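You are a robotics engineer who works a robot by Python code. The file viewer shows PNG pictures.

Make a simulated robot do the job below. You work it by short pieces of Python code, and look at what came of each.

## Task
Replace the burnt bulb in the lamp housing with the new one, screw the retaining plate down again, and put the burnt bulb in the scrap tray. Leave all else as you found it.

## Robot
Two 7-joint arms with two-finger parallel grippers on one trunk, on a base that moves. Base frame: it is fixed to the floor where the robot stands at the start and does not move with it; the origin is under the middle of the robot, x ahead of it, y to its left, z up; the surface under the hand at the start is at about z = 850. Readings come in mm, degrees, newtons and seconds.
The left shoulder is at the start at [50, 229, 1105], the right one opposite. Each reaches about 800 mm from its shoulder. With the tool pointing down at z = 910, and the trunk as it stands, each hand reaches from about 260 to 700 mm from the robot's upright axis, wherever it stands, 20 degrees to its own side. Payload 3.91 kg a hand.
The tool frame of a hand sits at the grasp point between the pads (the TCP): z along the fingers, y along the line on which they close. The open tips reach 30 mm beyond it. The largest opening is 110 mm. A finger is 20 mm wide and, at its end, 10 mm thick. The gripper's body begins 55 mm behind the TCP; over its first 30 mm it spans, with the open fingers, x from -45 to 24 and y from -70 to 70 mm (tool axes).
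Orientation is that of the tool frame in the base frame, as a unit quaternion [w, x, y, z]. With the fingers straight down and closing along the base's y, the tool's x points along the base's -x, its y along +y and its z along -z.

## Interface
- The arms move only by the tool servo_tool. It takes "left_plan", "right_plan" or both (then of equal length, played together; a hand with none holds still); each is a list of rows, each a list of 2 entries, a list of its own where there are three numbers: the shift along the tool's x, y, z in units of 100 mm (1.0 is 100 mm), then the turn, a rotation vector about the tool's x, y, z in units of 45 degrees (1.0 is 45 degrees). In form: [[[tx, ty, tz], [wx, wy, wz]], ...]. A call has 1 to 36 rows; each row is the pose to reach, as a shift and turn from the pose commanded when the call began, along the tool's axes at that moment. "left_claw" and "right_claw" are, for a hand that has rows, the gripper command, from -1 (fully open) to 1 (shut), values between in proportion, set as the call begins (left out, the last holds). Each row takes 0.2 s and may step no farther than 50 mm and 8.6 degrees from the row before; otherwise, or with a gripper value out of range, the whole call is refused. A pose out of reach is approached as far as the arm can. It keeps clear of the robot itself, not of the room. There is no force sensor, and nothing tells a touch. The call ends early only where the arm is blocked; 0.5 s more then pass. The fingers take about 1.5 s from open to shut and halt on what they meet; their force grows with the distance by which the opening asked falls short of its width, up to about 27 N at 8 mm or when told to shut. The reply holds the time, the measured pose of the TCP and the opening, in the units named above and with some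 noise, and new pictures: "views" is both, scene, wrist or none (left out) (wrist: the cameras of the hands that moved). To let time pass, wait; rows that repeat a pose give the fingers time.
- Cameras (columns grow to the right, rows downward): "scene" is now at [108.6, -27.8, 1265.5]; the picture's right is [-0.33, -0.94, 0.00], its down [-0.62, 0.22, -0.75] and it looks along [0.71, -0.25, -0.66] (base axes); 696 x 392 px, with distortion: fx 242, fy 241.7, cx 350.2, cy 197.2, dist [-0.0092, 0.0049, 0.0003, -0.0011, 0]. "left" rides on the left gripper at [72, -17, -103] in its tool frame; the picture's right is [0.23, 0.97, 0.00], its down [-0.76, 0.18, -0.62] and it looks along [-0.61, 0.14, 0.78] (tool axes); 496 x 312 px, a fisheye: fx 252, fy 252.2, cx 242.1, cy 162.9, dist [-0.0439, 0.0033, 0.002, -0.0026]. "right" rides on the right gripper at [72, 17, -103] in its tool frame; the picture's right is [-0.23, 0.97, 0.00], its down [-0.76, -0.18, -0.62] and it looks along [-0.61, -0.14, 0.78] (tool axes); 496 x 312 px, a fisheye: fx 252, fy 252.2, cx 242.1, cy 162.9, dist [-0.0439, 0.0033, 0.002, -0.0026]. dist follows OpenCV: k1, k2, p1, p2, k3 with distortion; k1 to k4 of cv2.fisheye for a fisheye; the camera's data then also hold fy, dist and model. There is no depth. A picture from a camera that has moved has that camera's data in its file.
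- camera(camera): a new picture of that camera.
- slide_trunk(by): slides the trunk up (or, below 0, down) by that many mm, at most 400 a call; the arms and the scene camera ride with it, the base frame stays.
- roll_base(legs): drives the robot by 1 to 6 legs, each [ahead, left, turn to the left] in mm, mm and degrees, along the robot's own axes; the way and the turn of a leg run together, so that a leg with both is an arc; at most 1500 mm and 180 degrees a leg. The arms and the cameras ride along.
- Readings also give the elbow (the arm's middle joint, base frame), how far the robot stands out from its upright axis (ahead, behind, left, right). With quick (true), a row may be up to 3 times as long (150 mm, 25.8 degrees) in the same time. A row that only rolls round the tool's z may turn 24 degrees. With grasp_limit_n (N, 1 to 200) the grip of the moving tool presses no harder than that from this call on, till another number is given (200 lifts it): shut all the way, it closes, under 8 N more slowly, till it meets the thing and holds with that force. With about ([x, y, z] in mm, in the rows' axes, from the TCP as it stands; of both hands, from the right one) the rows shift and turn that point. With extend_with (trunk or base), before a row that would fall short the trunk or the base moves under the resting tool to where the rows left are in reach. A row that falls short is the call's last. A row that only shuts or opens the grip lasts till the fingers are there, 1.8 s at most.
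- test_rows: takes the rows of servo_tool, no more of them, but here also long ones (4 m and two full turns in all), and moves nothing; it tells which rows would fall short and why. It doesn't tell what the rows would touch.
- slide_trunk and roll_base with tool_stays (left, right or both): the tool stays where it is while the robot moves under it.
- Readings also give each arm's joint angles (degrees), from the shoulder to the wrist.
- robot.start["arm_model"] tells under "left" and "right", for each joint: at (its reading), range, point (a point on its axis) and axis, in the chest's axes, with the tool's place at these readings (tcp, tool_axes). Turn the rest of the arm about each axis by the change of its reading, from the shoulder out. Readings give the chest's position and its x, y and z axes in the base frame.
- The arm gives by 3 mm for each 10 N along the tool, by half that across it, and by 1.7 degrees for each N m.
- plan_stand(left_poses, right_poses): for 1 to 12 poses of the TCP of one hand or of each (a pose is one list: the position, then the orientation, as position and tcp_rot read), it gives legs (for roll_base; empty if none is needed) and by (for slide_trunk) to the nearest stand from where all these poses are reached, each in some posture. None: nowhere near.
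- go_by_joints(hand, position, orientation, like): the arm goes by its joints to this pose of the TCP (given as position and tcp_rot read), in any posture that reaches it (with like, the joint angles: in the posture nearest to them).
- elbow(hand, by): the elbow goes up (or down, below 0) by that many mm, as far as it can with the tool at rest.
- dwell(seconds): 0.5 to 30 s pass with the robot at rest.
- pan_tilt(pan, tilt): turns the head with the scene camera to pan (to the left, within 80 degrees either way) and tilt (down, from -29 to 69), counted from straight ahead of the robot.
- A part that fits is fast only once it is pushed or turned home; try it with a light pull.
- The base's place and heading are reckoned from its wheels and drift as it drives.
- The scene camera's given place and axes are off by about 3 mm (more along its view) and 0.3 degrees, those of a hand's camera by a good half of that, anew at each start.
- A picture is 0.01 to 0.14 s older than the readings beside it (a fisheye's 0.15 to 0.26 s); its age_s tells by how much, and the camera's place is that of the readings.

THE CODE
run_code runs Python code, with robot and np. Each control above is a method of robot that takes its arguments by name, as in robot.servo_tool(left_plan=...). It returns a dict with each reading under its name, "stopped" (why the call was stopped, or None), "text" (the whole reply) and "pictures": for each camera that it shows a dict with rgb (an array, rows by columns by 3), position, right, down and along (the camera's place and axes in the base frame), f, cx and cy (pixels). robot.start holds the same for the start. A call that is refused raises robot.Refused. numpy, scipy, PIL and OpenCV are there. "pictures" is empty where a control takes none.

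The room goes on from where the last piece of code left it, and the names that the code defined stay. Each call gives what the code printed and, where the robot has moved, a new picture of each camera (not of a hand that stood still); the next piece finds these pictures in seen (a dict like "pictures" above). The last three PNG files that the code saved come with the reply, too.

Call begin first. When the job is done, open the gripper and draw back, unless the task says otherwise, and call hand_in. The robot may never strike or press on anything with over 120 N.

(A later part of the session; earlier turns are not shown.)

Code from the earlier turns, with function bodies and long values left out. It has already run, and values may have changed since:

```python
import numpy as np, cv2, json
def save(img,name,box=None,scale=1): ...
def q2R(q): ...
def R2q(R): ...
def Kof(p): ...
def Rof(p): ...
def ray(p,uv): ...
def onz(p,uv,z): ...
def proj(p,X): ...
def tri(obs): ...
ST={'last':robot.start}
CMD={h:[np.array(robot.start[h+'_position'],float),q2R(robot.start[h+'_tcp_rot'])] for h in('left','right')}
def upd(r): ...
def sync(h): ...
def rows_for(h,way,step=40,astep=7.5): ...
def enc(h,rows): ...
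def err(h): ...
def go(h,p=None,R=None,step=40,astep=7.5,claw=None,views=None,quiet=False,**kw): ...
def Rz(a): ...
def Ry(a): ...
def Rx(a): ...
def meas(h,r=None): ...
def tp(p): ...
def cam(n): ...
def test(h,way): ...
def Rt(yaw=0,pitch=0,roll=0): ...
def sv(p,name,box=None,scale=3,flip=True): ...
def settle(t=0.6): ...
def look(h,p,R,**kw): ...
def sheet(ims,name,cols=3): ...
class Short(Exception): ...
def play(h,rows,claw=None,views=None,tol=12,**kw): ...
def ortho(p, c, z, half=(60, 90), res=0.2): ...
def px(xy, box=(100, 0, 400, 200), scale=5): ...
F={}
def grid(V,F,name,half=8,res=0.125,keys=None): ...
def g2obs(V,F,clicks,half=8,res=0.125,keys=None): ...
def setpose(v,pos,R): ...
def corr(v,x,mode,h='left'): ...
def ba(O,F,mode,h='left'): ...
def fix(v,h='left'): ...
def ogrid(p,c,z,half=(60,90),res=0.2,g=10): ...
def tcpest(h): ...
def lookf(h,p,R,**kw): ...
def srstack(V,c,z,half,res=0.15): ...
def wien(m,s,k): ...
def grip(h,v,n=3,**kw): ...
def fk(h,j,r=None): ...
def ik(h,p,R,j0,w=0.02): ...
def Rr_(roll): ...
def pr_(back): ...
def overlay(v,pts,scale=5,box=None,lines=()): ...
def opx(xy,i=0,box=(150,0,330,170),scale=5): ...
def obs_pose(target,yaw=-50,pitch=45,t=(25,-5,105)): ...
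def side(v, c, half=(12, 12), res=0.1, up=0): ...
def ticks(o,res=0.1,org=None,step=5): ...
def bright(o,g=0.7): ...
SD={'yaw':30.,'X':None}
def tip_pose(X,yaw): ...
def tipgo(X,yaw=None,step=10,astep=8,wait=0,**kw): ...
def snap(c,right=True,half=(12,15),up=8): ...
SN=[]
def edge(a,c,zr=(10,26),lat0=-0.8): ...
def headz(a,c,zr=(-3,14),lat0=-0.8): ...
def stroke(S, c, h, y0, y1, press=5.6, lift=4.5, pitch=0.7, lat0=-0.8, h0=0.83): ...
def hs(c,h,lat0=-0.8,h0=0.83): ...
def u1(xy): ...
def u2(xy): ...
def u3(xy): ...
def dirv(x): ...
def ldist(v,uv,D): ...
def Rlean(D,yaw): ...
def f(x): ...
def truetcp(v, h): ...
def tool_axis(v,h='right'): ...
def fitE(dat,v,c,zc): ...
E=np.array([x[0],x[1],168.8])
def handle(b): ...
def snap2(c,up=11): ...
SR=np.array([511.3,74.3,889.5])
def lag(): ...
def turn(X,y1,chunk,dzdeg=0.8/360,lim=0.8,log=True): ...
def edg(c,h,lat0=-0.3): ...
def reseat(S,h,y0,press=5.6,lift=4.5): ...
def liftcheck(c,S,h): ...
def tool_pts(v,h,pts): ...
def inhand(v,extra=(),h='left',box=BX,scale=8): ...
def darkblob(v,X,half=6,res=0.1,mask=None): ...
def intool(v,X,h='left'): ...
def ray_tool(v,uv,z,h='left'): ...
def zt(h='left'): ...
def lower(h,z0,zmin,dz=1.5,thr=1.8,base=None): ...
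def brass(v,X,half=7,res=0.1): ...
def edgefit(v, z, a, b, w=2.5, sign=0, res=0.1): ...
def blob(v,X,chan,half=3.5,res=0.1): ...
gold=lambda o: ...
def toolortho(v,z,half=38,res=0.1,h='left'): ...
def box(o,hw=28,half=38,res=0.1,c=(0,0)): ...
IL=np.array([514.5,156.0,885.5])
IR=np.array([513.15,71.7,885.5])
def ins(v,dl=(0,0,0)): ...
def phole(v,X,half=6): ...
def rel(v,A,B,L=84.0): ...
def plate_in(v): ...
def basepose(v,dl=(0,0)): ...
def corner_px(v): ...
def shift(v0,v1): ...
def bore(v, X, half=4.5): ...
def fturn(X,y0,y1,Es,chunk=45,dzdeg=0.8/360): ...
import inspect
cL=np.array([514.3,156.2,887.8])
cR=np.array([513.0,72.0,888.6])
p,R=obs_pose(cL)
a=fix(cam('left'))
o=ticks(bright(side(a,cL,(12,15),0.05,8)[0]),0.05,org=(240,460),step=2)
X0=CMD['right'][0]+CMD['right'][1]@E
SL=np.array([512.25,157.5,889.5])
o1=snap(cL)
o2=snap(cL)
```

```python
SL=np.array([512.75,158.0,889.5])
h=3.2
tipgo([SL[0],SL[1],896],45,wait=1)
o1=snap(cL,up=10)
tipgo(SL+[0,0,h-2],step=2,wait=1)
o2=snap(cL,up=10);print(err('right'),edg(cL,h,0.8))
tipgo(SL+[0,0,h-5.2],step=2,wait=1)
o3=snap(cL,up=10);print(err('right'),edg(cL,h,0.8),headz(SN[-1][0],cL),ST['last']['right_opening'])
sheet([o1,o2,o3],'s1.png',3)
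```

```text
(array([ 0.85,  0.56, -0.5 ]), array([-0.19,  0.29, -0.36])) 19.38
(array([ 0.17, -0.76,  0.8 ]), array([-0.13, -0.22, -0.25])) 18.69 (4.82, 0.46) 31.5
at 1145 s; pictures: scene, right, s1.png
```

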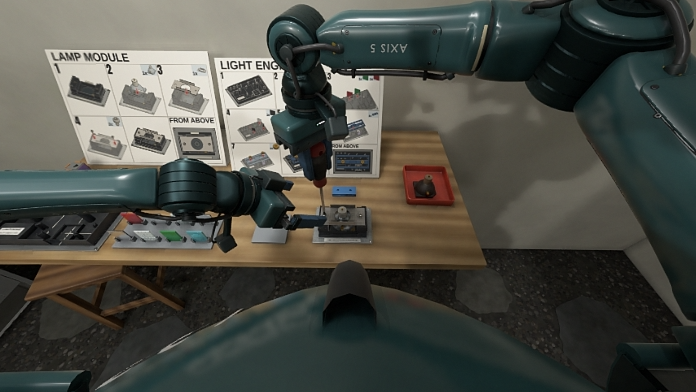

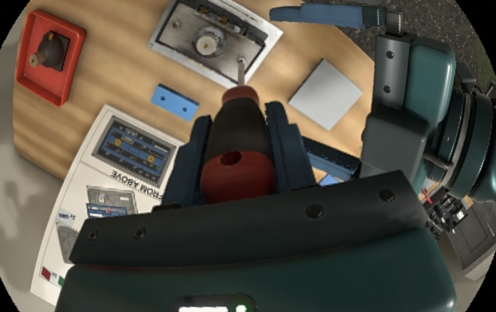

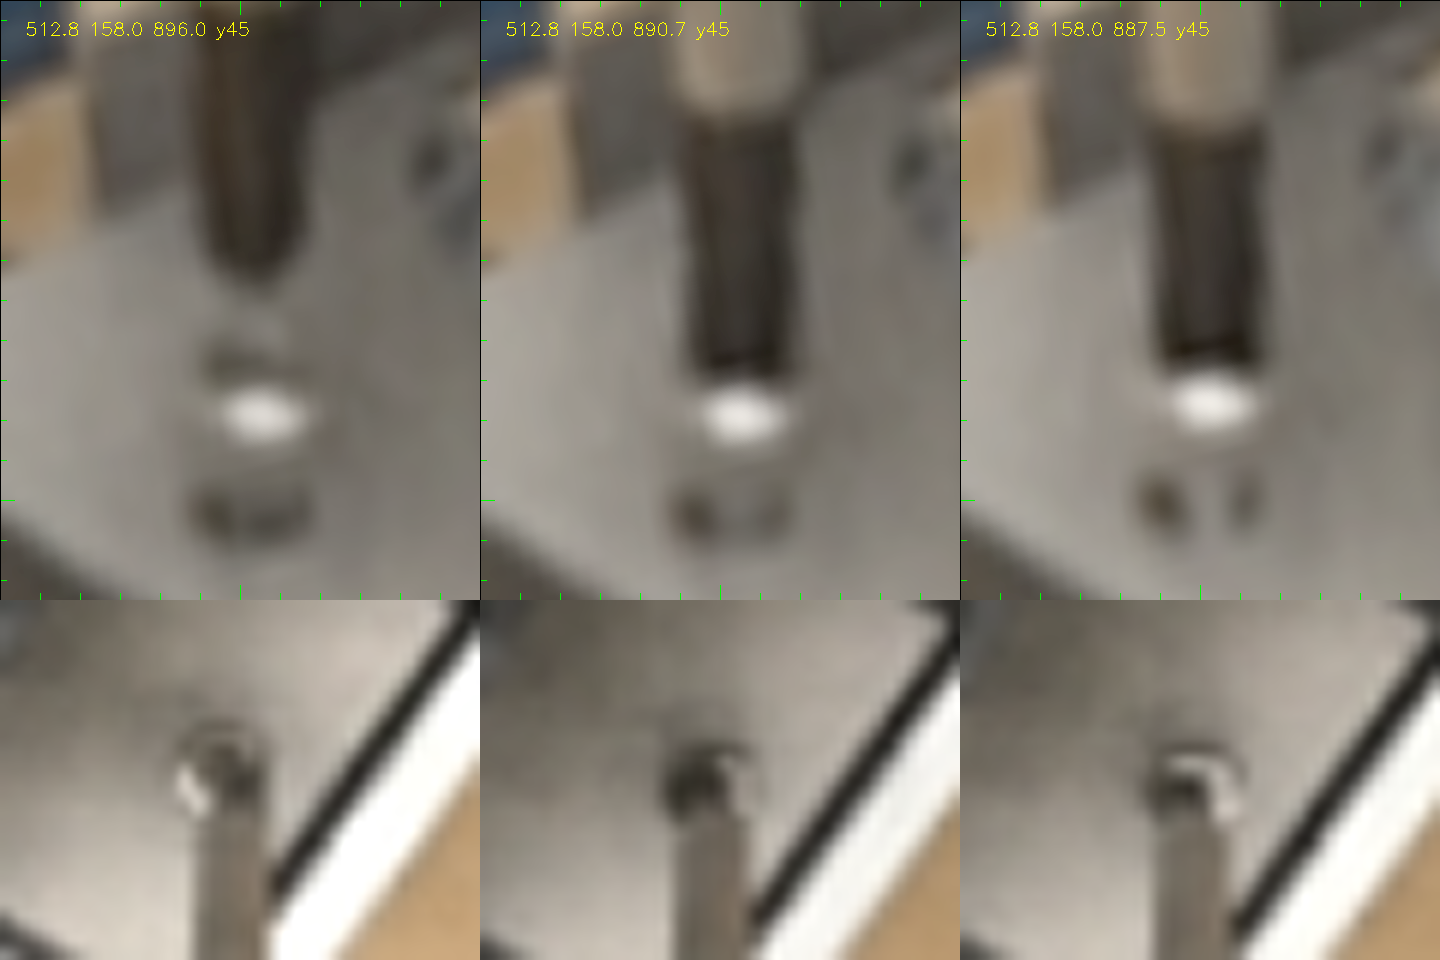

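```python
X=SL+[0,0,h-5.6]
tipgo(X,45)
ok=turn(X,-45,15)
if ok: ok=turn(SD['X'],-225,22.5)
o1=snap2(cL);print(ok,edg(cL,2.6,0.6),headz(SN[-1][0],cL),err('right'))
sheet([o1],'s1.png',1)
```

```text
[(30, -0.08), (15, -0.1), (0, 0.12), (-15, -0.24), (-30, -0.01), (-45, 0.05)]
[(-67, -0.16), (-90, -0.38), (-112, -0.33), (-135, -0.23), (-157, -0.04), (-180, -0.22), (-202, -0.17), (-225, -0.26)]
True 18.02 (4.06, 0.92) (array([ 0.77, -1.95,  1.7 ]), array([-0.27, -0.18, -0.36]))
at 1159 s; pictures: scene, right, s1.png
```

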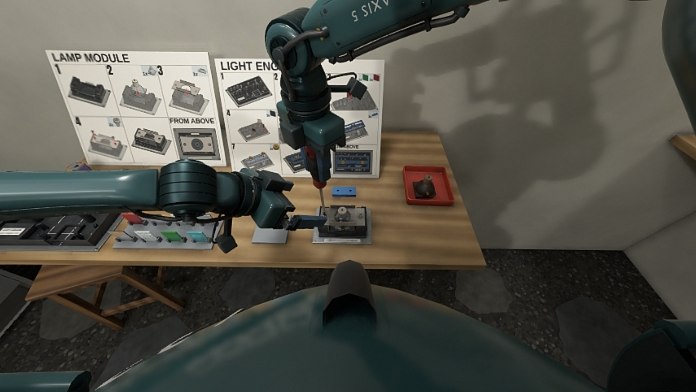

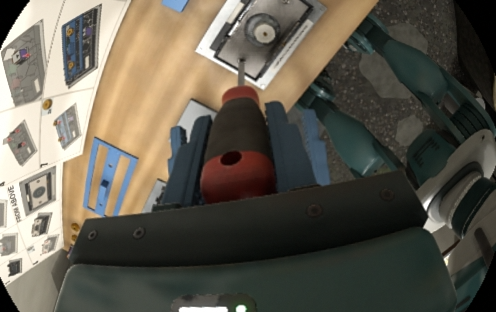

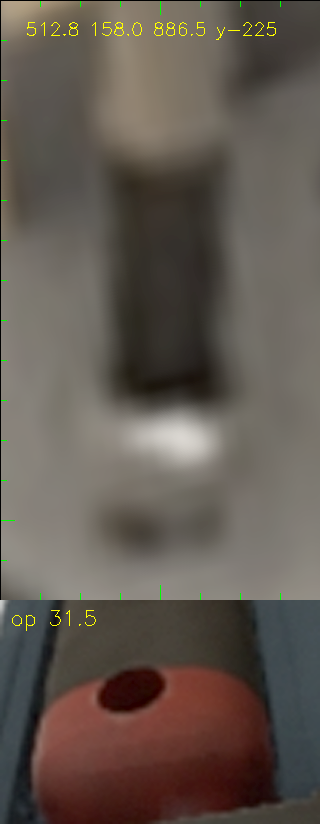

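```python
def stroke(S,c,h,chunk,y0=45,y1=-225,lat0=0.6,press=5.6,lim=0.8):
    reseat(S,h,y0,press=press)
    e0=edg(c,h,lat0);oa=snap2(c);hz0=headz(SN[-1][0],c)
    ok=turn(SD['X'],y1,chunk,lim=lim)
    e1=edg(c,h+(SD['yaw']-y0)*0.8/360,lat0);ob=snap2(c)
    print('ok',ok,'edge',e0,e1,'head',hz0,headz(SN[-1][0],c),'err',err('right'))
    return ok,[oa,ob]
h=2.7;ims=[]
for k in range(2):
    ok,o=stroke(SL,cL,h,22.5);ims+=o
    if not ok: break
    h-=0.6
sheet(ims,'s1.png',4)
```

```text
[(22, -0.27), (0, 0.12), (-22, -0.06), (-45, 0.05), (-67, -0.16), (-90, -0.28), (-112, -0.18), (-135, -0.25), (-157, -0.38), (-180, -0.22), (-202, -0.28), (-225, -0.26)]
ok True edge 18.2 17.36 head (4.11, 0.75) (3.64, 0.29) err (array([0.34, 0.66, 2.6 ]), array([-0.38, -0.15, -0.26]))
[(22, -0.15), (0, -0.33), (-22, -0.17), (-45, -0.26), (-67, -0.16), (-90, -0.38), (-112, -0.33), (-135, -0.25), (-157, -0.15), (-180, -0.33), (-202, -0.17), (-225, -0.26)]
ok True edge 17.42 16.84 head (3.6, 0.53) (2.91, 0.66) err (array([ 1.88, -0.05,  0.9 ]), array([-0.58,  0.01,  0.15]))
at 1207 s; pictures: scene, s1.png
```

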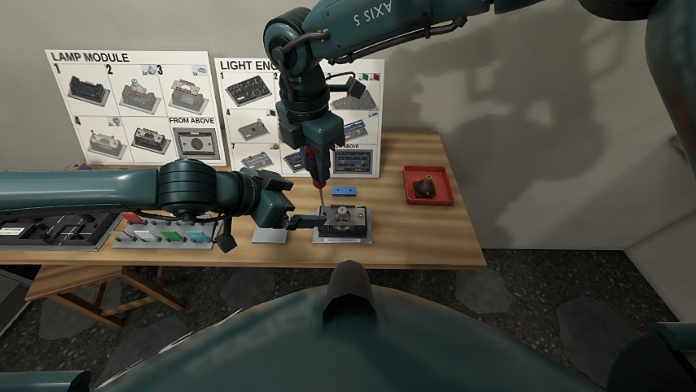

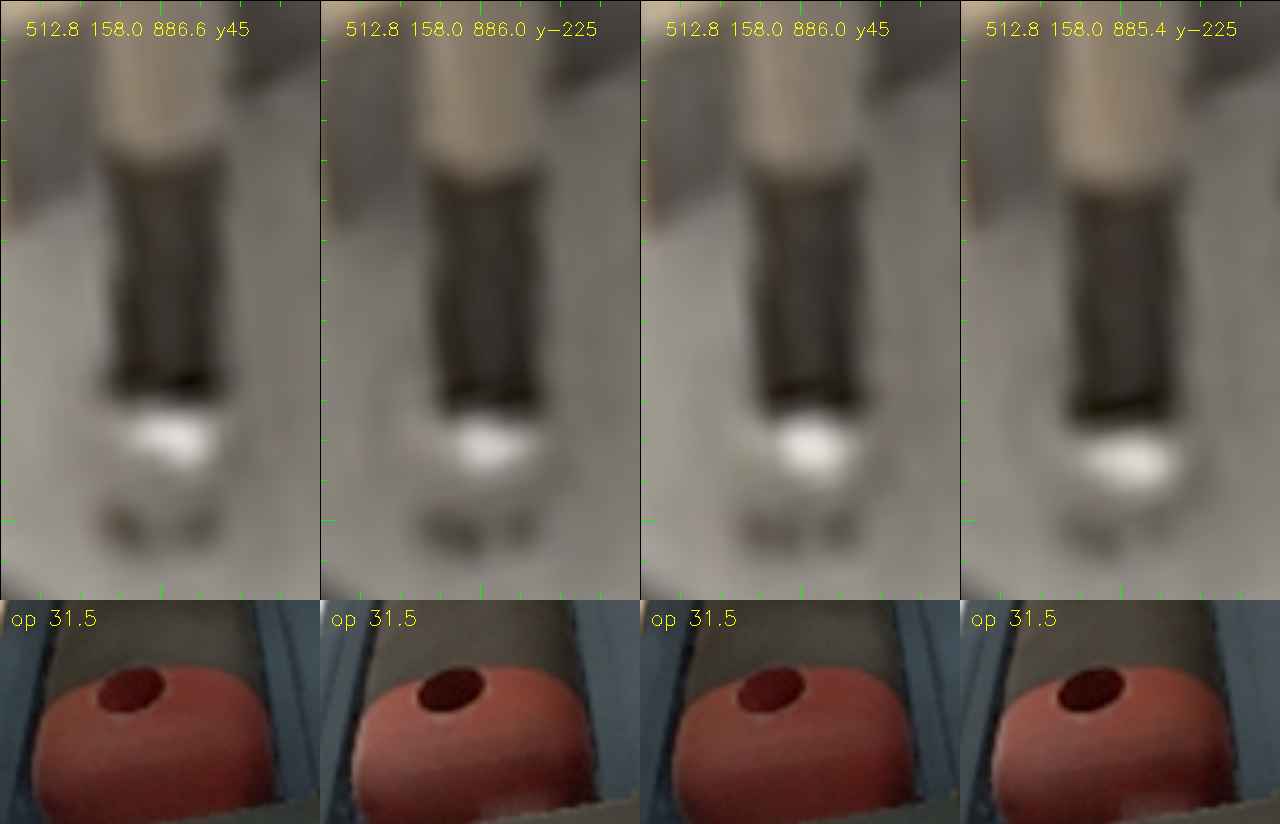

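```python
print(h)
ok,ims=stroke(SL,cL,h,13.5)
h-=0.6
sheet(ims,'s1.png',4)
```

```text
1.5
[(31, -0.08), (18, -0.24), (4, -0.31), (-9, -0.15), (-22, -0.02), (-36, -0.32), (-49, -0.31), (-63, -0.11), (-76, -0.23), (-90, -0.38), (-103, -0.41), (-117, -0.29), (-130, -0.39), (-144, -0.2), (-157, -0.27), (-171, -0.08), (-184, -0.17), (-198, -0.24), (-211, -0.31), (-225, -0.26)]
ok True edge 17.9 16.16 head (2.89, 0.8) (2.51, 0.16) err (array([ 2.35, -0.73,  1.6 ]), array([-0.5 , -0.13, -0.2 ]))
at 1234 s; pictures: scene, s1.png
```

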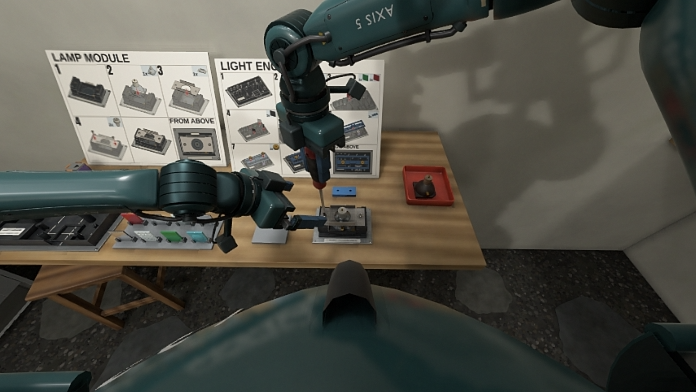

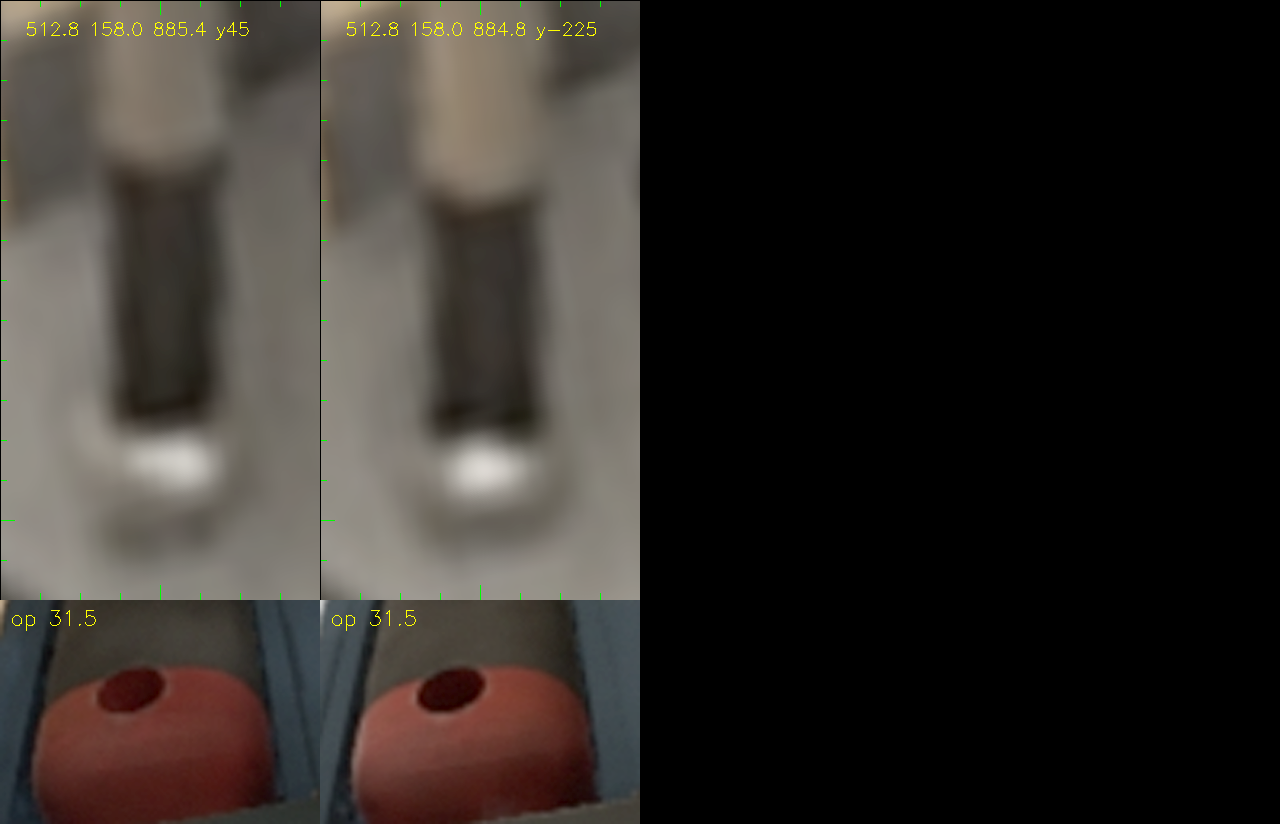

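```python
hL=h
tipgo([SL[0],SL[1],897],step=3)
tipgo([SL[0],SL[1],940],-135,step=10)
SR=np.array([511.15,73.5,889.5])
tipgo([SR[0],SR[1],940],45,step=10)
p,R=obs_pose(cR,t=(25,-5,112));go('left',p,R)
tipgo([SR[0],SR[1],902],45,step=8)
tipgo([SR[0],SR[1],896.5],45,step=3,wait=1)
o1=snap(cR,up=10);print(err('right'),headz(SN[-1][0],cR))
tipgo([SR[0],SR[1],896.5],-45,wait=1)
o2=snap(cR,up=10);print(err('right'),headz(SN[-1][0],cR))
sheet([o1,o2],'s1.png',2)
```

```text
left at [476.67 122.01 985.4 ] err [-0.62 -0.33 -0.07] [ 0.   -0.14  0.11] open 110.1 j [82.9, 42.1, -99.9, 130.3, -139.3, 50.7, -125.3]
(array([ 1.59, -0.4 ,  1.8 ]), array([ 0.1 ,  0.06, -0.11])) (6.29, -0.15)
(array([2.55, 0.55, 1.1 ]), array([-0.11,  0.02,  0.15])) (3.06, -0.73)
at 1251 s; pictures: scene, right, left, s1.png
```

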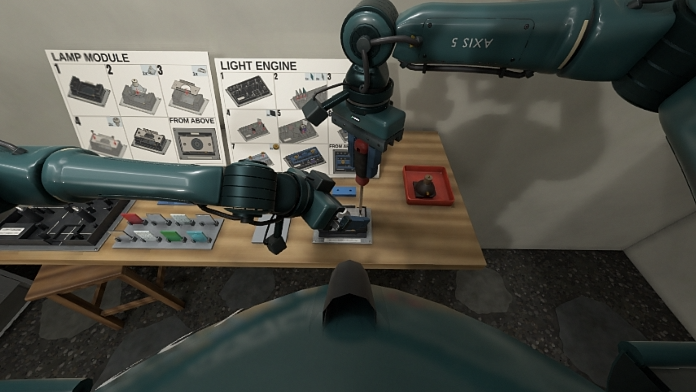

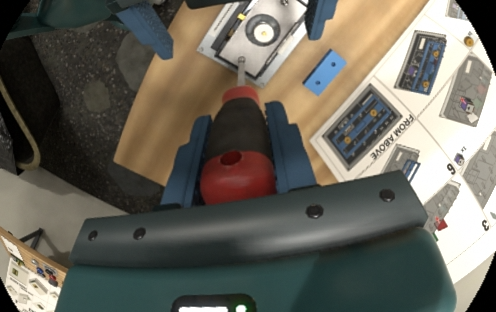

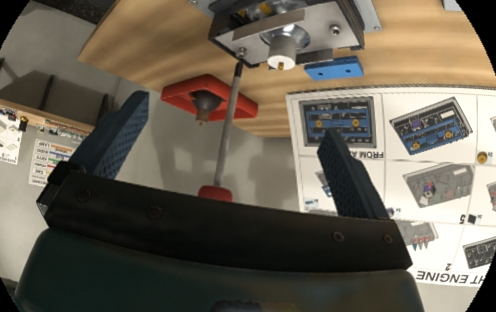

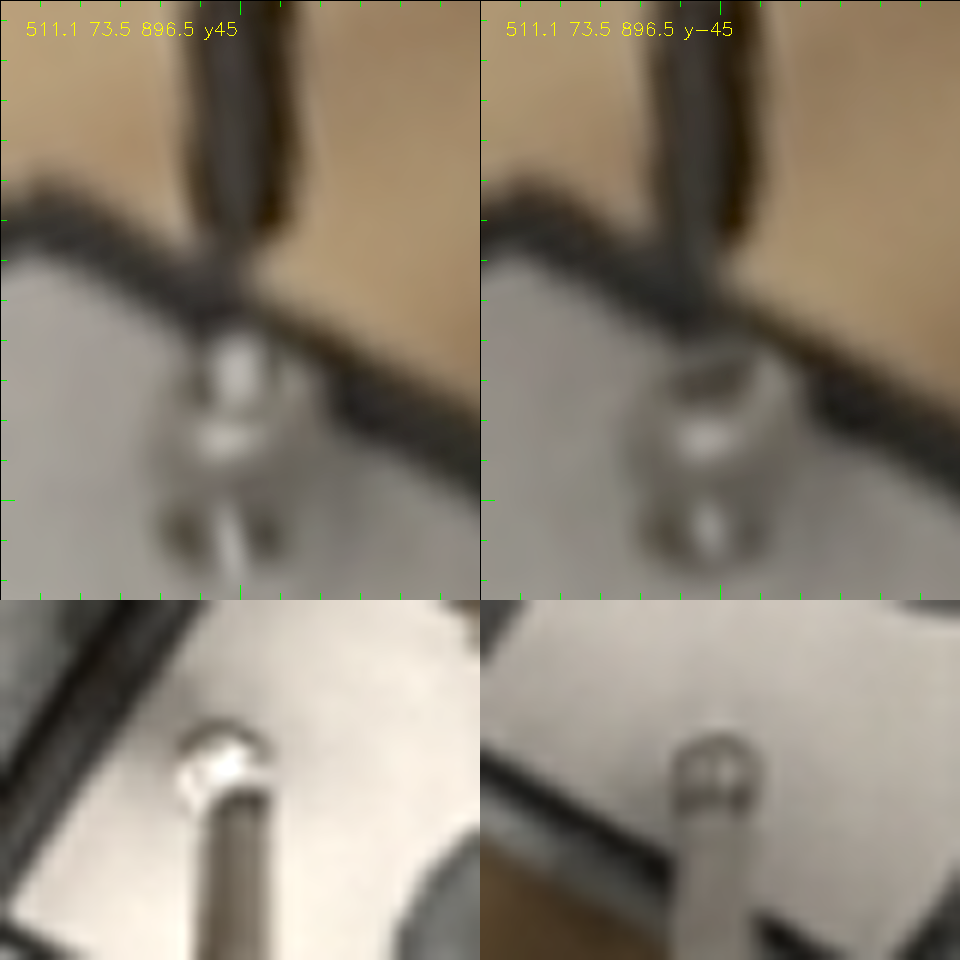

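```python
SR=np.array([511.35,73.1,889.5]);h=3.2
tipgo([SR[0],SR[1],896],45,wait=1)
o1=snap(cR,up=10)
tipgo(SR+[0,0,h-2],step=2,wait=1)
o2=snap(cR,up=10);print(err('right'),edg(cR,h,-0.3))
tipgo(SR+[0,0,h-5.8],step=2,wait=1)
o3=snap(cR,up=10);print(err('right'),edg(cR,h,-0.3),headz(SN[-1][0],cR),ST['last']['right_opening'])
sheet([o1,o2,o3],'s1.png',3)
```

```text
(array([2.36, 0.26, 1.3 ]), array([ 0.13,  0.22, -0.23])) 20.75
(array([1.57, 0.07, 2.3 ]), array([ 0.03,  0.16, -0.23])) 18.1 (2.81, -0.69) 31.5
at 1258 s; pictures: scene, right, s1.png
```

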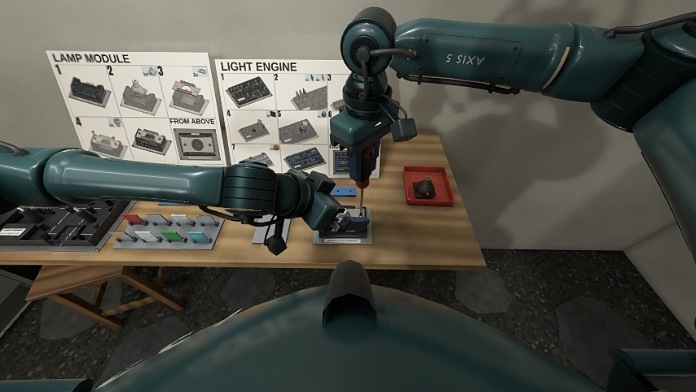

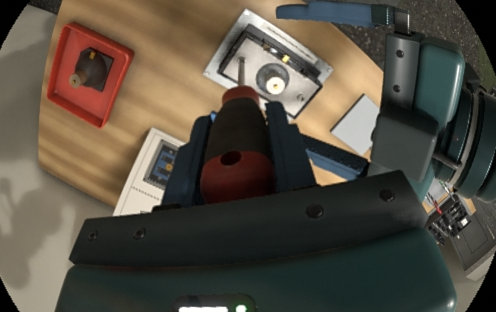

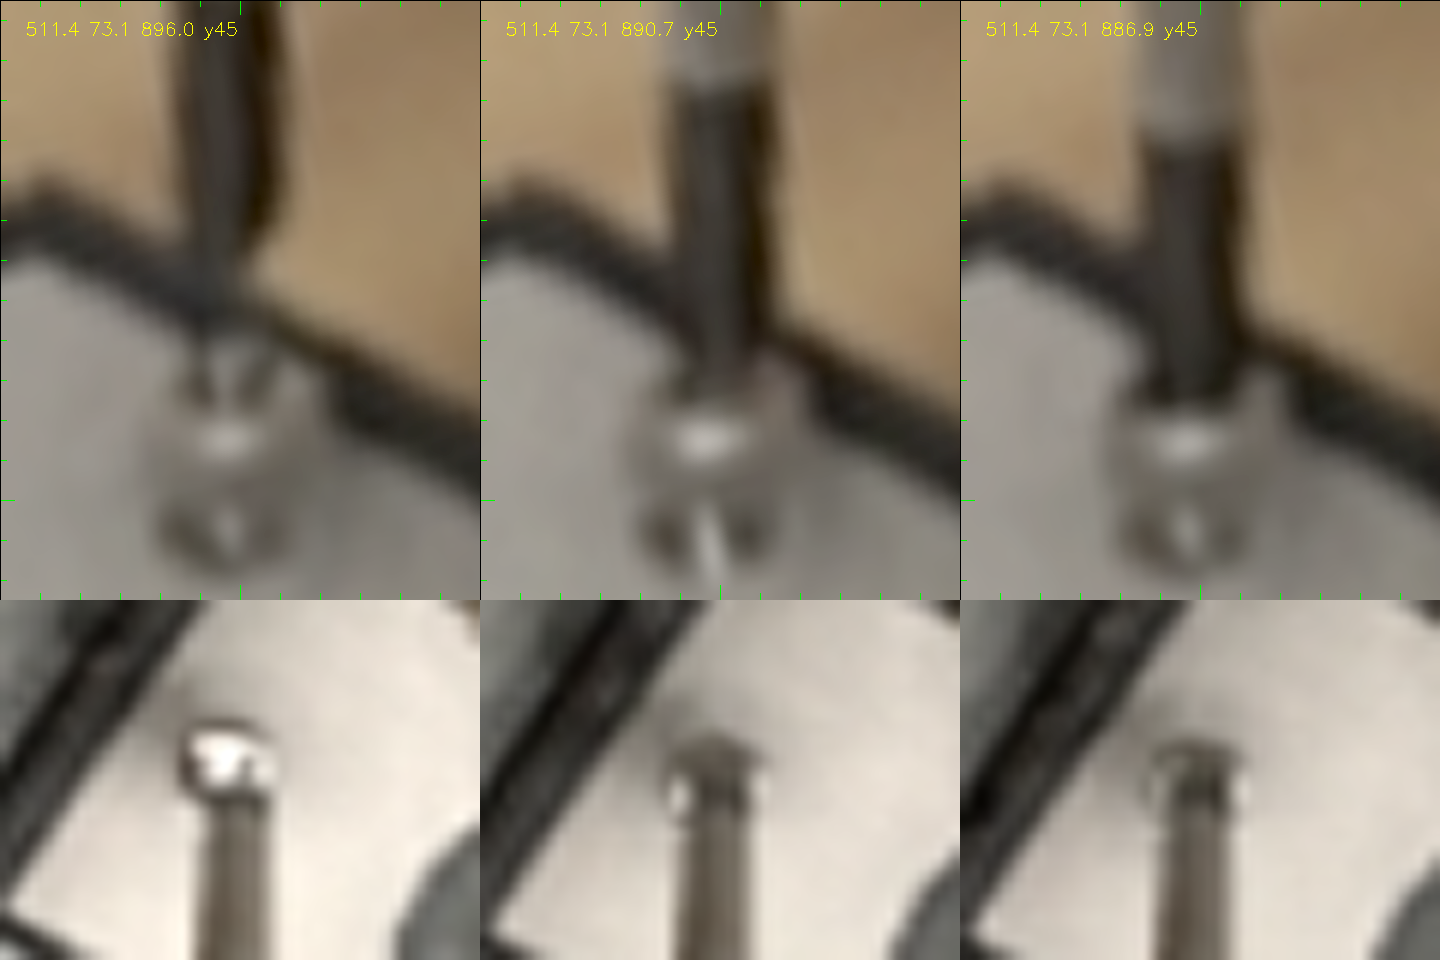

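```python
X=SR+[0,0,h-6.4]
tipgo(X,45)
ok=turn(X,-45,15)
oa=snap2(cR);print(ok,edg(cR,3,-0.3),headz(SN[-1][0],cR),err('right'))
if ok: ok=turn(SD['X'],-225,22.5)
o1=snap2(cR);print(ok,edg(cR,2.6,-0.3),headz(SN[-1][0],cR),err('right'))
sheet([oa,o1],'s1.png',2)
```

```text
[(30, 0.04), (15, 0.01), (0, -0.11), (-15, -0.24), (-30, -0.42), (-45, -0.26)]
True 17.56 (3.49, -0.18) (array([ 0.74, -0.19,  2.3 ]), array([-0.05, -0.22, -0.2 ]))
[(-67, -0.16), (-90, -0.12), (-112, -0.18), (-135, -0.23), (-157, -0.38), (-180, -0.33), (-202, -0.17), (-225, -0.36)]
True 16.85 (3.04, 0.06) (array([ 0.52, -0.68,  2.8 ]), array([-0.11,  0.02, -0.52]))
at 1273 s; pictures: scene, right, s1.png
```

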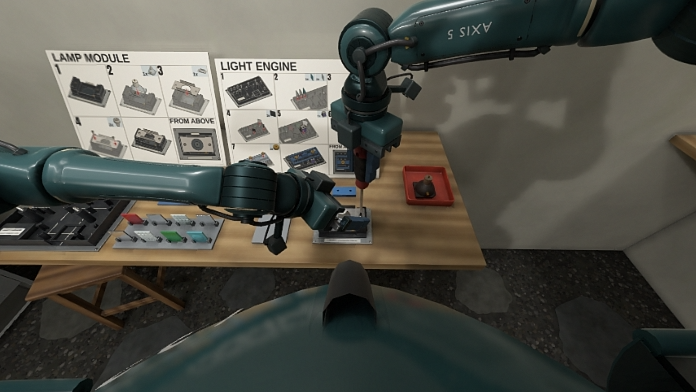

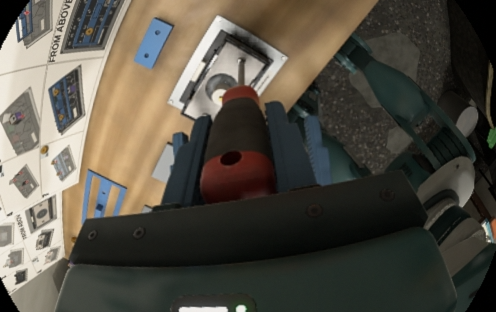

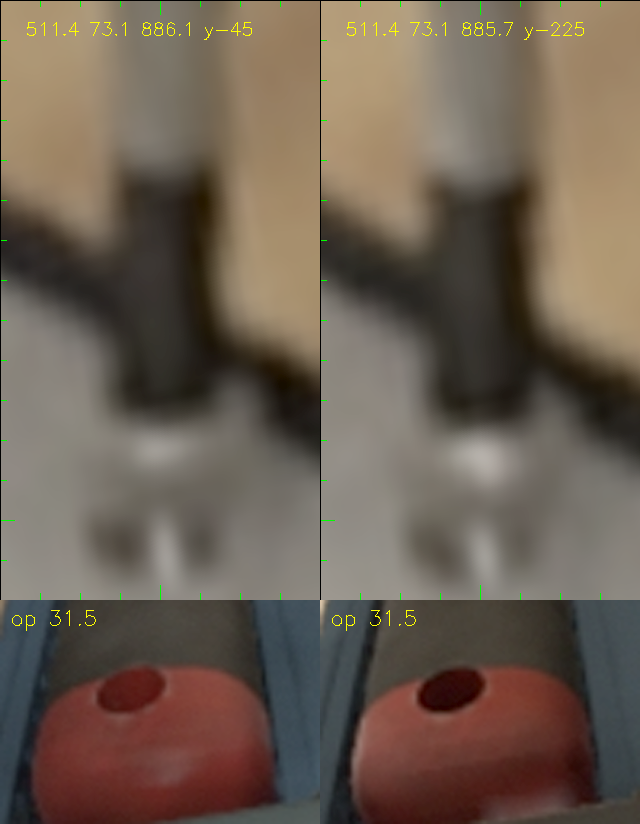

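```python
h=2.6;ims=[]
for k,ch in enumerate([22.5,22.5,13.5]):
    ok,o=stroke(SR,cR,h,ch,lat0=-0.1,press=6.3);ims+=o
    if not ok: break
    h-=0.6
sheet(ims,'s1.png',6)
```

```text
[(22, -0.04), (0, -0.22), (-22, 0.08), (-45, -0.2), (-67, -0.32), (-90, 0.04), (-112, 0.03), (-135, -0.47), (-157, -0.27), (-180, -0.33), (-202, -0.28), (-225, -0.26)]
ok True edge 16.98 16.32 head (3.07, 0.24) (12.03, 4.84) err (array([1.25, 0.24, 1.3 ]), array([-0.34,  0.07, -0.1 ]))
[(22, -0.15), (0, -0.22), (-22, -0.17), (-45, -0.1), (-67, -0.16), (-90, -0.22), (-112, -0.18), (-135, -0.23), (-157, -0.27), (-180, -0.33), (-202, -0.17), (-225, -0.01)]
ok True edge 16.41 15.87 head (2.39, -0.1) (12.09, 5.0) err (array([0.37, 0.02, 1.2 ]), array([-0.43, -0.37,  0.15]))
[(31, -0.08), (18, -0.01), (4, -0.08), (-9, -0.26), (-22, -0.17), (-36, -0.22), (-49, -0.15), (-63, -0.11), (-76, -0.23), (-90, -0.38), (-103, -0.31), (-117, -0.15), (-130, -0.14), (-144, -0.2), (-157, -0.27), (-171, -0.31), (-184, -0.28), (-198, -0.14), (-211, 0.2), (-225, 0.05)]
ok True edge 16.6 16.43 head (1.86, 0.38) (11.86, 4.88) err (array([ 1.31, -0.81,  4.1 ]), array([0.  , 0.  , 0.05]))
at 1350 s; pictures: scene, s1.png
```

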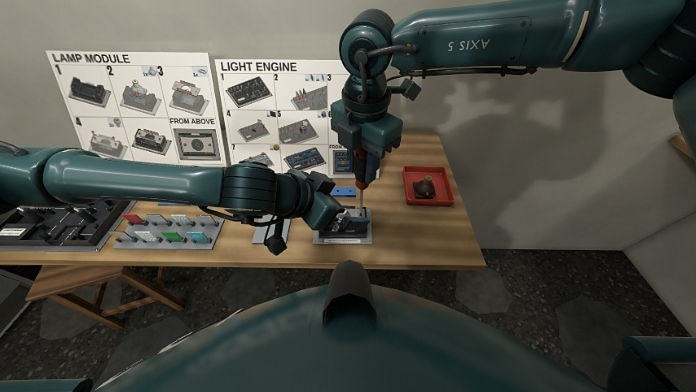

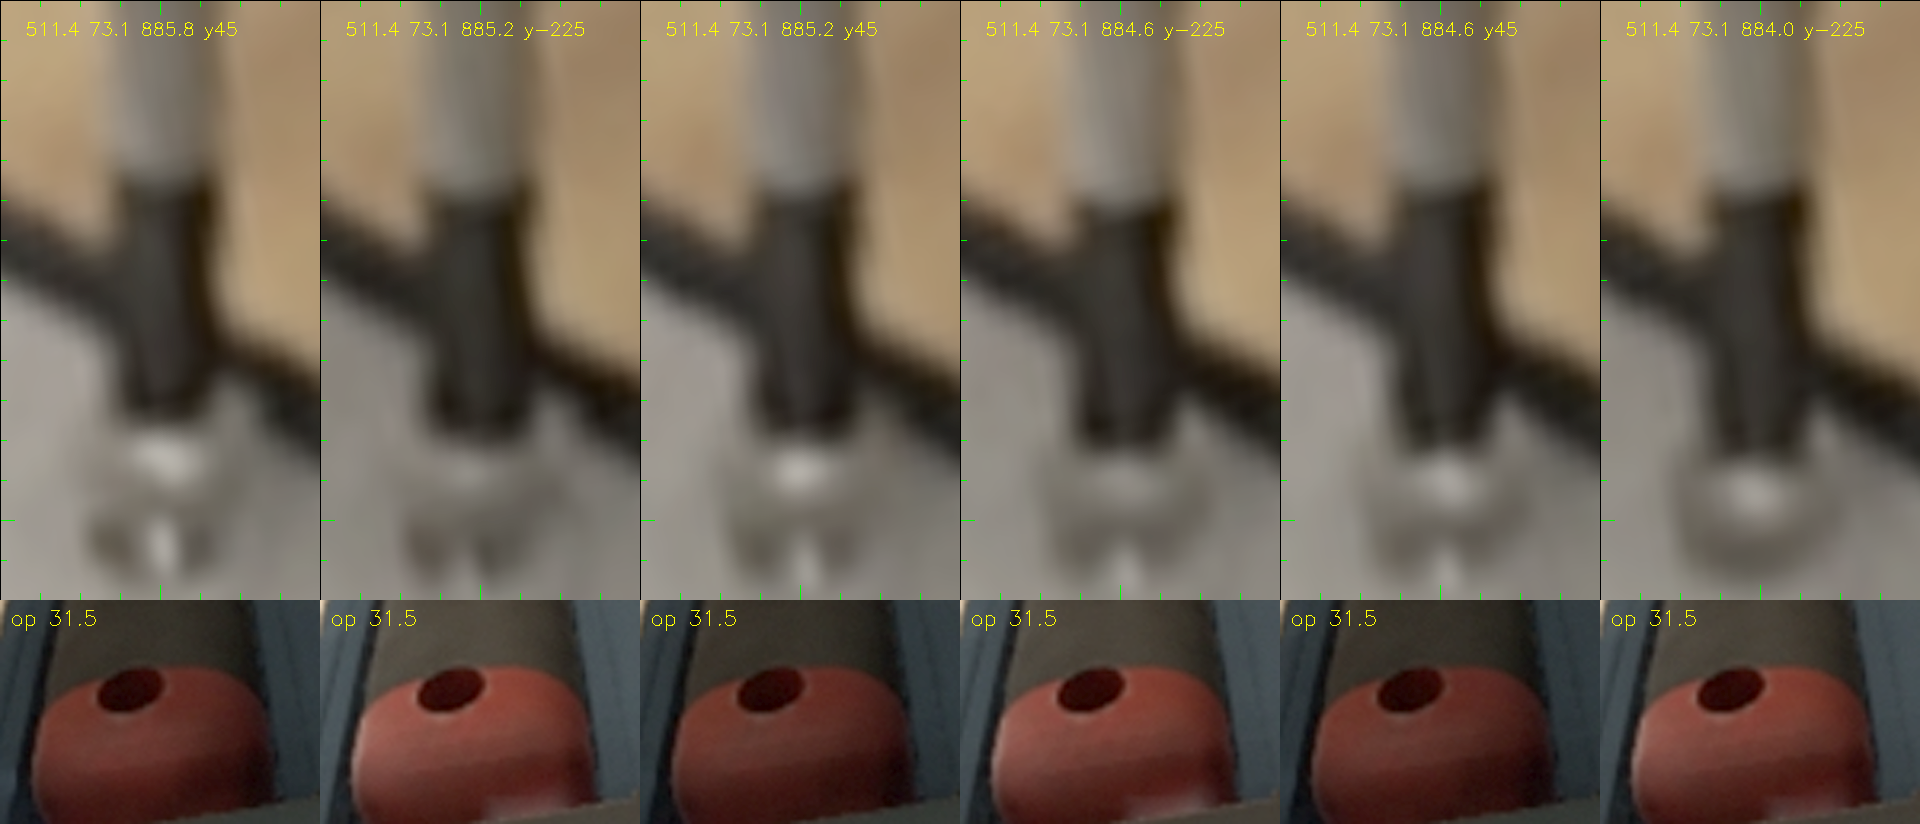

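```python
for i,(a_,b_,X_,y_) in enumerate(SN): print(i,np.round(X_,1),y_,np.round(a_['position'],1))
```

```text
0 [512.1 158.6 891.5] -270 [391.2 290.8 997.9]
1 [512.1 158.6 891.5] -180 [391.2 290.8 997.9]
2 [512.1 158.6 891.5] -270 [391.2 290.8 997.8]
3 [512.6 158.6 890. ] -270 [391.2 290.8 997.8]
4 [512.6 158.6 888.5] -270 [391.2 290.8 997.9]
5 [512.6 158.6 887. ] -270 [391.2 290.8 997.9]
6 [512.6 158.6 885.5] -270 [391.  290.8 997.8]
7 [512.6 158.6 883.2] -270 [390.8 290.7 997.9]
8 [512.6 158.6 883.2] -255 [390.9 290.7 998. ]
9 [512.6 158.6 883.2] -240 [390.9 290.8 997.9]
10 [512.6 158.6 883.2] -225 [390.8 290.7 997.9]
11 [512.6 158.6 883.2] -210 [390.8 290.7 998. ]
12 [512.6 158.6 883.2] -195 [390.9 290.7 998. ]
13 [512.6 158.6 883.2] -180 [390.9 290.7 998. ]
14 [512.6 158.6 883.2] -165 [390.8 290.7 998. ]
15 [512.6 158.6 883.2] -100 [390.8 290.7 998. ]
16 [512.6 158.6 883.2] -30 [390.9 290.6 998. ]
17 [512.6 158.6 883.2] 45 [390.9 290.7 998. ]
18 [512.6 158.6 893.5] 45 [391.2 290.8 998. ]
19 [512.6 158.6 895. ] 45 [391.2 290.8 997.9]
20 [512.6 158.6 895.7] 45 [391.2 290.8 997.9]
21 [512.6 158.6 896.2] 45 [391.2 290.8 997.9]
22 [512.6 158.6 896.9] 45 [391.2 290.8 997.9]
23 [512.6 158.6 897.4] 45 [391.2 290.8 997.9]
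24 [512.6 158.6 898.2] 45 [391.2 290.8 997.9]
25 [512.6 158.6 897.7] -270 [391.2 290.8 997.9]
26 [512.6 158.6 888.6] 45 [391.3 290.9 997.7]
27 [512.6 158.6 891.2] 45 [391.3 290.9 997.7]
28 [512.6 158.6 893.2] 45 [391.3 290.9 997.7]
29 [512.6 158.6 898.2] 45 [391.3 290.9 997.7]
30 [512.8 158.8 890.7] -171.0 [ 390.5  289.6 1000.9]
31 [512.8 158.8 893.7] -171.0 [ 390.8  289.6 1000.8]
32 [512.8 158.8 896.7] -171.0 [ 390.8  289.6 1000.8]
33 [512.8 158.8 900.7] -171.0 [ 390.8  289.6 1000.8]
34 [512.9 158.8 897.3] -180 [ 390.8  289.6 1000.8]
35 [512.9 158.8 888.7] -180 [ 390.6  289.5 1000.8]
36 [512.9 158.8 888.7] -172 [ 390.6  289.5 1000.8]
37 [512.9 158.8 888.7] -164 [ 390.6  289.5 1000.8]
38 [512.9 158.8 888.7] -156 [ 390.5  289.5 1000.8]
39 [511.6  75.  892.5] -270 [ 385.9  210.  1004. ]
40 [511.6  75.  892.5] -180 [ 385.8  211.  1004.5]
41 [511.6  75.  892.5] -270 [ 385.8  211.1 1004.5]
42 [511.3  74.3 892. ] -270 [ 385.8  211.1 1004.5]
43 [511.3  74.3 883.5] -270 [ 385.6  211.1 1004.5]
44 [511.3  74.3 883.6] -222 [ 385.5  211.  1004.7]
45 [511.3  74.3 883.7] -174 [ 385.3  210.9 1004.7]
46 [511.3  74.3 885.2] 45 [ 385.5  211.  1004.7]
47 [511.3  74.3 885.8] 45 [ 385.5  211.  1004.6]
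48 [511.3  74.3 886.4] 45 [ 385.9  211.1 1004.6]
49 [511.3  74.3 887. ] 45 [ 385.6  210.9 1004.6]
50 [511.3  74.3 887.6] 45 [ 385.7  210.9 1004.5]
51 [511.3  74.3 888.2] 45 [ 385.7  211.  1004.6]
52 [511.3  74.3 891. ] 45 [ 385.7  211.  1004.6]
53 [511.3  74.3 893. ] 45 [ 385.7  211.  1004.6]
54 [511.3  74.3 896. ] 45 [ 385.7  211.  1004.6]
55 [511.3  74.3 900. ] 45 [ 385.7  211.  1004.6]
56 [511.3  74.3 906. ] 45 [ 385.7  211.  1004.6]
57 [511.3  74.3 896.4] -229 [ 385.8  211.1 1004.5]
58 [511.3  74.3 887.8] -229 [ 385.7  211.1 1004.5]
59 [511.3  74.3 887.8] 41 [ 385.7  211.1 1004.6]
60 [511.3  74.3 898.5] 41 [ 385.8  211.1 1004.5]
61 [511.3  74.3 888.8] 41 [ 385.6  211.  1004.6]
62 [511.3  74.3 897.8] 41 [ 385.8  211.1 1004.6]
63 [513. 158. 902.] 45 [ 389.6  288.8 1001.2]
64 [512.2 157.5 896. ] 45 [ 389.6  288.8 1001.2]
65 [512.2 157.5 896. ] -45 [ 389.7  288.8 1001.6]
66 [512.8 158.  896. ] 45 [ 389.7  288.8 1001.6]
67 [512.8 158.  890.7] 45 [ 389.7  288.7 1001.6]
68 [512.8 158.  887.5] 45 [ 390.4  288.4 1001.9]
69 [512.8 158.  886.5] -225.0 [ 390.3  288.4 1002. ]
70 [512.8 158.  886.6] 45 [ 390.4  288.4 1001.9]
71 [512.8 158.  886. ] -225.0 [ 390.4  288.4 1002. ]
72 [512.8 158.  886. ] 45 [ 390.4  288.5 1001.9]
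73 [512.8 158.  885.4] -225.0 [ 390.5  288.4 1001.9]
74 [512.8 158.  885.4] 45 [ 390.4  288.4 1001.9]
75 [512.8 158.  884.8] -225.0 [ 390.5  288.4 1001.9]
76 [511.2  73.5 896.5] 45 [ 385.5  207.6 1005.9]
77 [511.2  73.5 896.5] -45 [ 385.5  207.6 1005.9]
78 [511.4  73.1 896. ] 45 [ 385.5  207.6 1005.9]
79 [511.4  73.1 890.7] 45 [ 385.5  207.6 1005.8]
80 [511.4  73.1 886.9] 45 [ 385.1  207.5 1005.8]
81 [511.4  73.1 886.1] -45 [ 385.2  206.8 1006.3]
82 [511.4  73.1 885.7] -225.0 [ 385.   206.6 1006.3]
83 [511.4  73.1 885.8] 45 [ 385.3  206.7 1006.3]
84 [511.4  73.1 885.2] -225.0 [ 385.1  206.6 1006.3]
85 [511.4  73.1 885.2] 45 [ 385.2  206.8 1006.3]
86 [511.4  73.1 884.6] -225.0 [ 385.3  206.7 1006.3]
87 [511.4  73.1 884.6] 45 [ 385.3  206.7 1006.3]
88 [511.4  73.1 884. ] -225.0 [ 385.2  206.9 1006.1]
at 1350 s; pictures: none, as the robot has not moved
```

```python
def sv2(i,c,half=(12,13),up=6):
    a_=SN[i][0];o=ticks(bright(side(a_,c,half,0.05,up)[0]),0.05,org=(int(half[0]/0.05),int((half[1]+up)/0.05)),step=2)
    cv2.putText(o,str(i),(25,35),0,0.8,(255,255,0),2);return o
sheet([sv2(42,F['sR']),sv2(43,F['sR']),sv2(88,cR),sv2(3,F['sL']),sv2(7,F['sL']),sv2(75,cL)],'s1.png',3)
```

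```text
at 1350 s; pictures: s1.png
```

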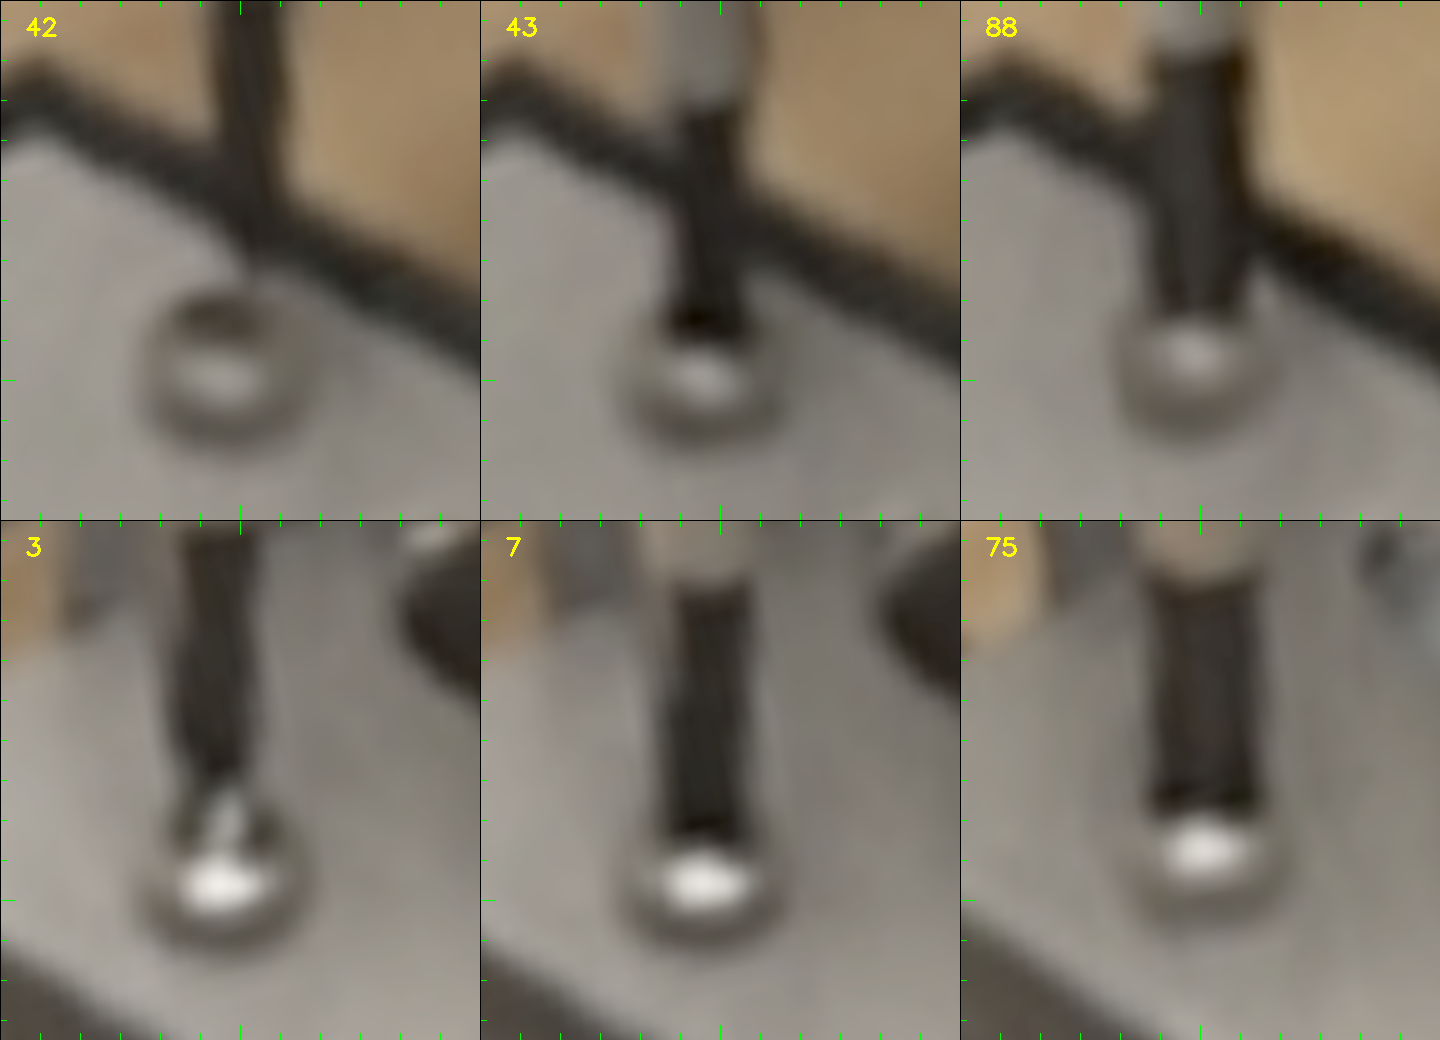

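```python
def fine(c,y1,chunk,lat0,h,lim=0.7,dzdeg=0.8/360,every=1):
    y=SD['yaw'];X=SD['X'].copy();y0=y;op0=ST['last']['right_opening'];k=0
    while y>y1+1e-6:
        y=max(y1,y-chunk);tipgo(X+[0,0,dzdeg*(y-y0)],y);k+=1
        lg=lag();op=ST['last']['right_opening'];e=err('right')[0]
        if k%every==0 or lg>lim:
            a_=fix(cam('left'));print(round(y),'lag',lg,'op',op,'ez %.1f'%e[2],'edge',edge(a_,c,(9+h,21+h),lat0),'head',headz(a_,c,(-3,6))[0])
        if abs(lg)>lim or abs(op-op0)>0.25: print('RESIST');return False
    return True
h=0.8
reseat(SR,h,52,press=6.3)
oa=snap2(cR);print(edg(cR,h,-0.1),headz(SN[-1][0],cR,(-3,6)))
ok=fine(cR,-83,9,-0.1,h)
ob=snap2(cR)
sheet([oa,ob],'s1.png',2)
```

```text
15.87 (1.28, -0.19)
43 lag -0.23 op 31.5 ez 4.2 edge 15.85 head 1.34
34 lag 0.18 op 31.5 ez 3.0 edge 15.66 head 1.35
25 lag 0.21 op 31.5 ez 3.0 edge 15.66 head 1.31
16 lag -0.3 op 31.5 ez 3.1 edge 15.87 head 1.23
7 lag -0.15 op 31.5 ez 3.2 edge 16.36 head 4.37
-2 lag -0.2 op 31.5 ez 3.7 edge 16.52 head 4.13
-11 lag 0.08 op 31.5 ez 3.5 edge 16.38 head 1.25
-20 lag -0.2 op 31.5 ez 3.4 edge 16.44 head 1.4
-29 lag -0.25 op 31.5 ez 3.2 edge 16.13 head 1.09
-38 lag -0.17 op 31.5 ez 3.2 edge 16.46 head -2.72
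-47 lag -0.01 op 31.5 ez 3.4 edge 16.32 head 1.05
-56 lag -0.36 op 31.5 ez 3.3 edge 16.27 head 1.02
-65 lag -0.14 op 31.5 ez 4.2 edge 16.47 head 1.52
-74 lag -0.22 op 31.5 ez 3.8 edge 15.64 head 1.22
-83 lag -0.16 op 31.5 ez 3.9 edge 15.77 head 1.41
at 1374 s; pictures: scene, right, s1.png
```

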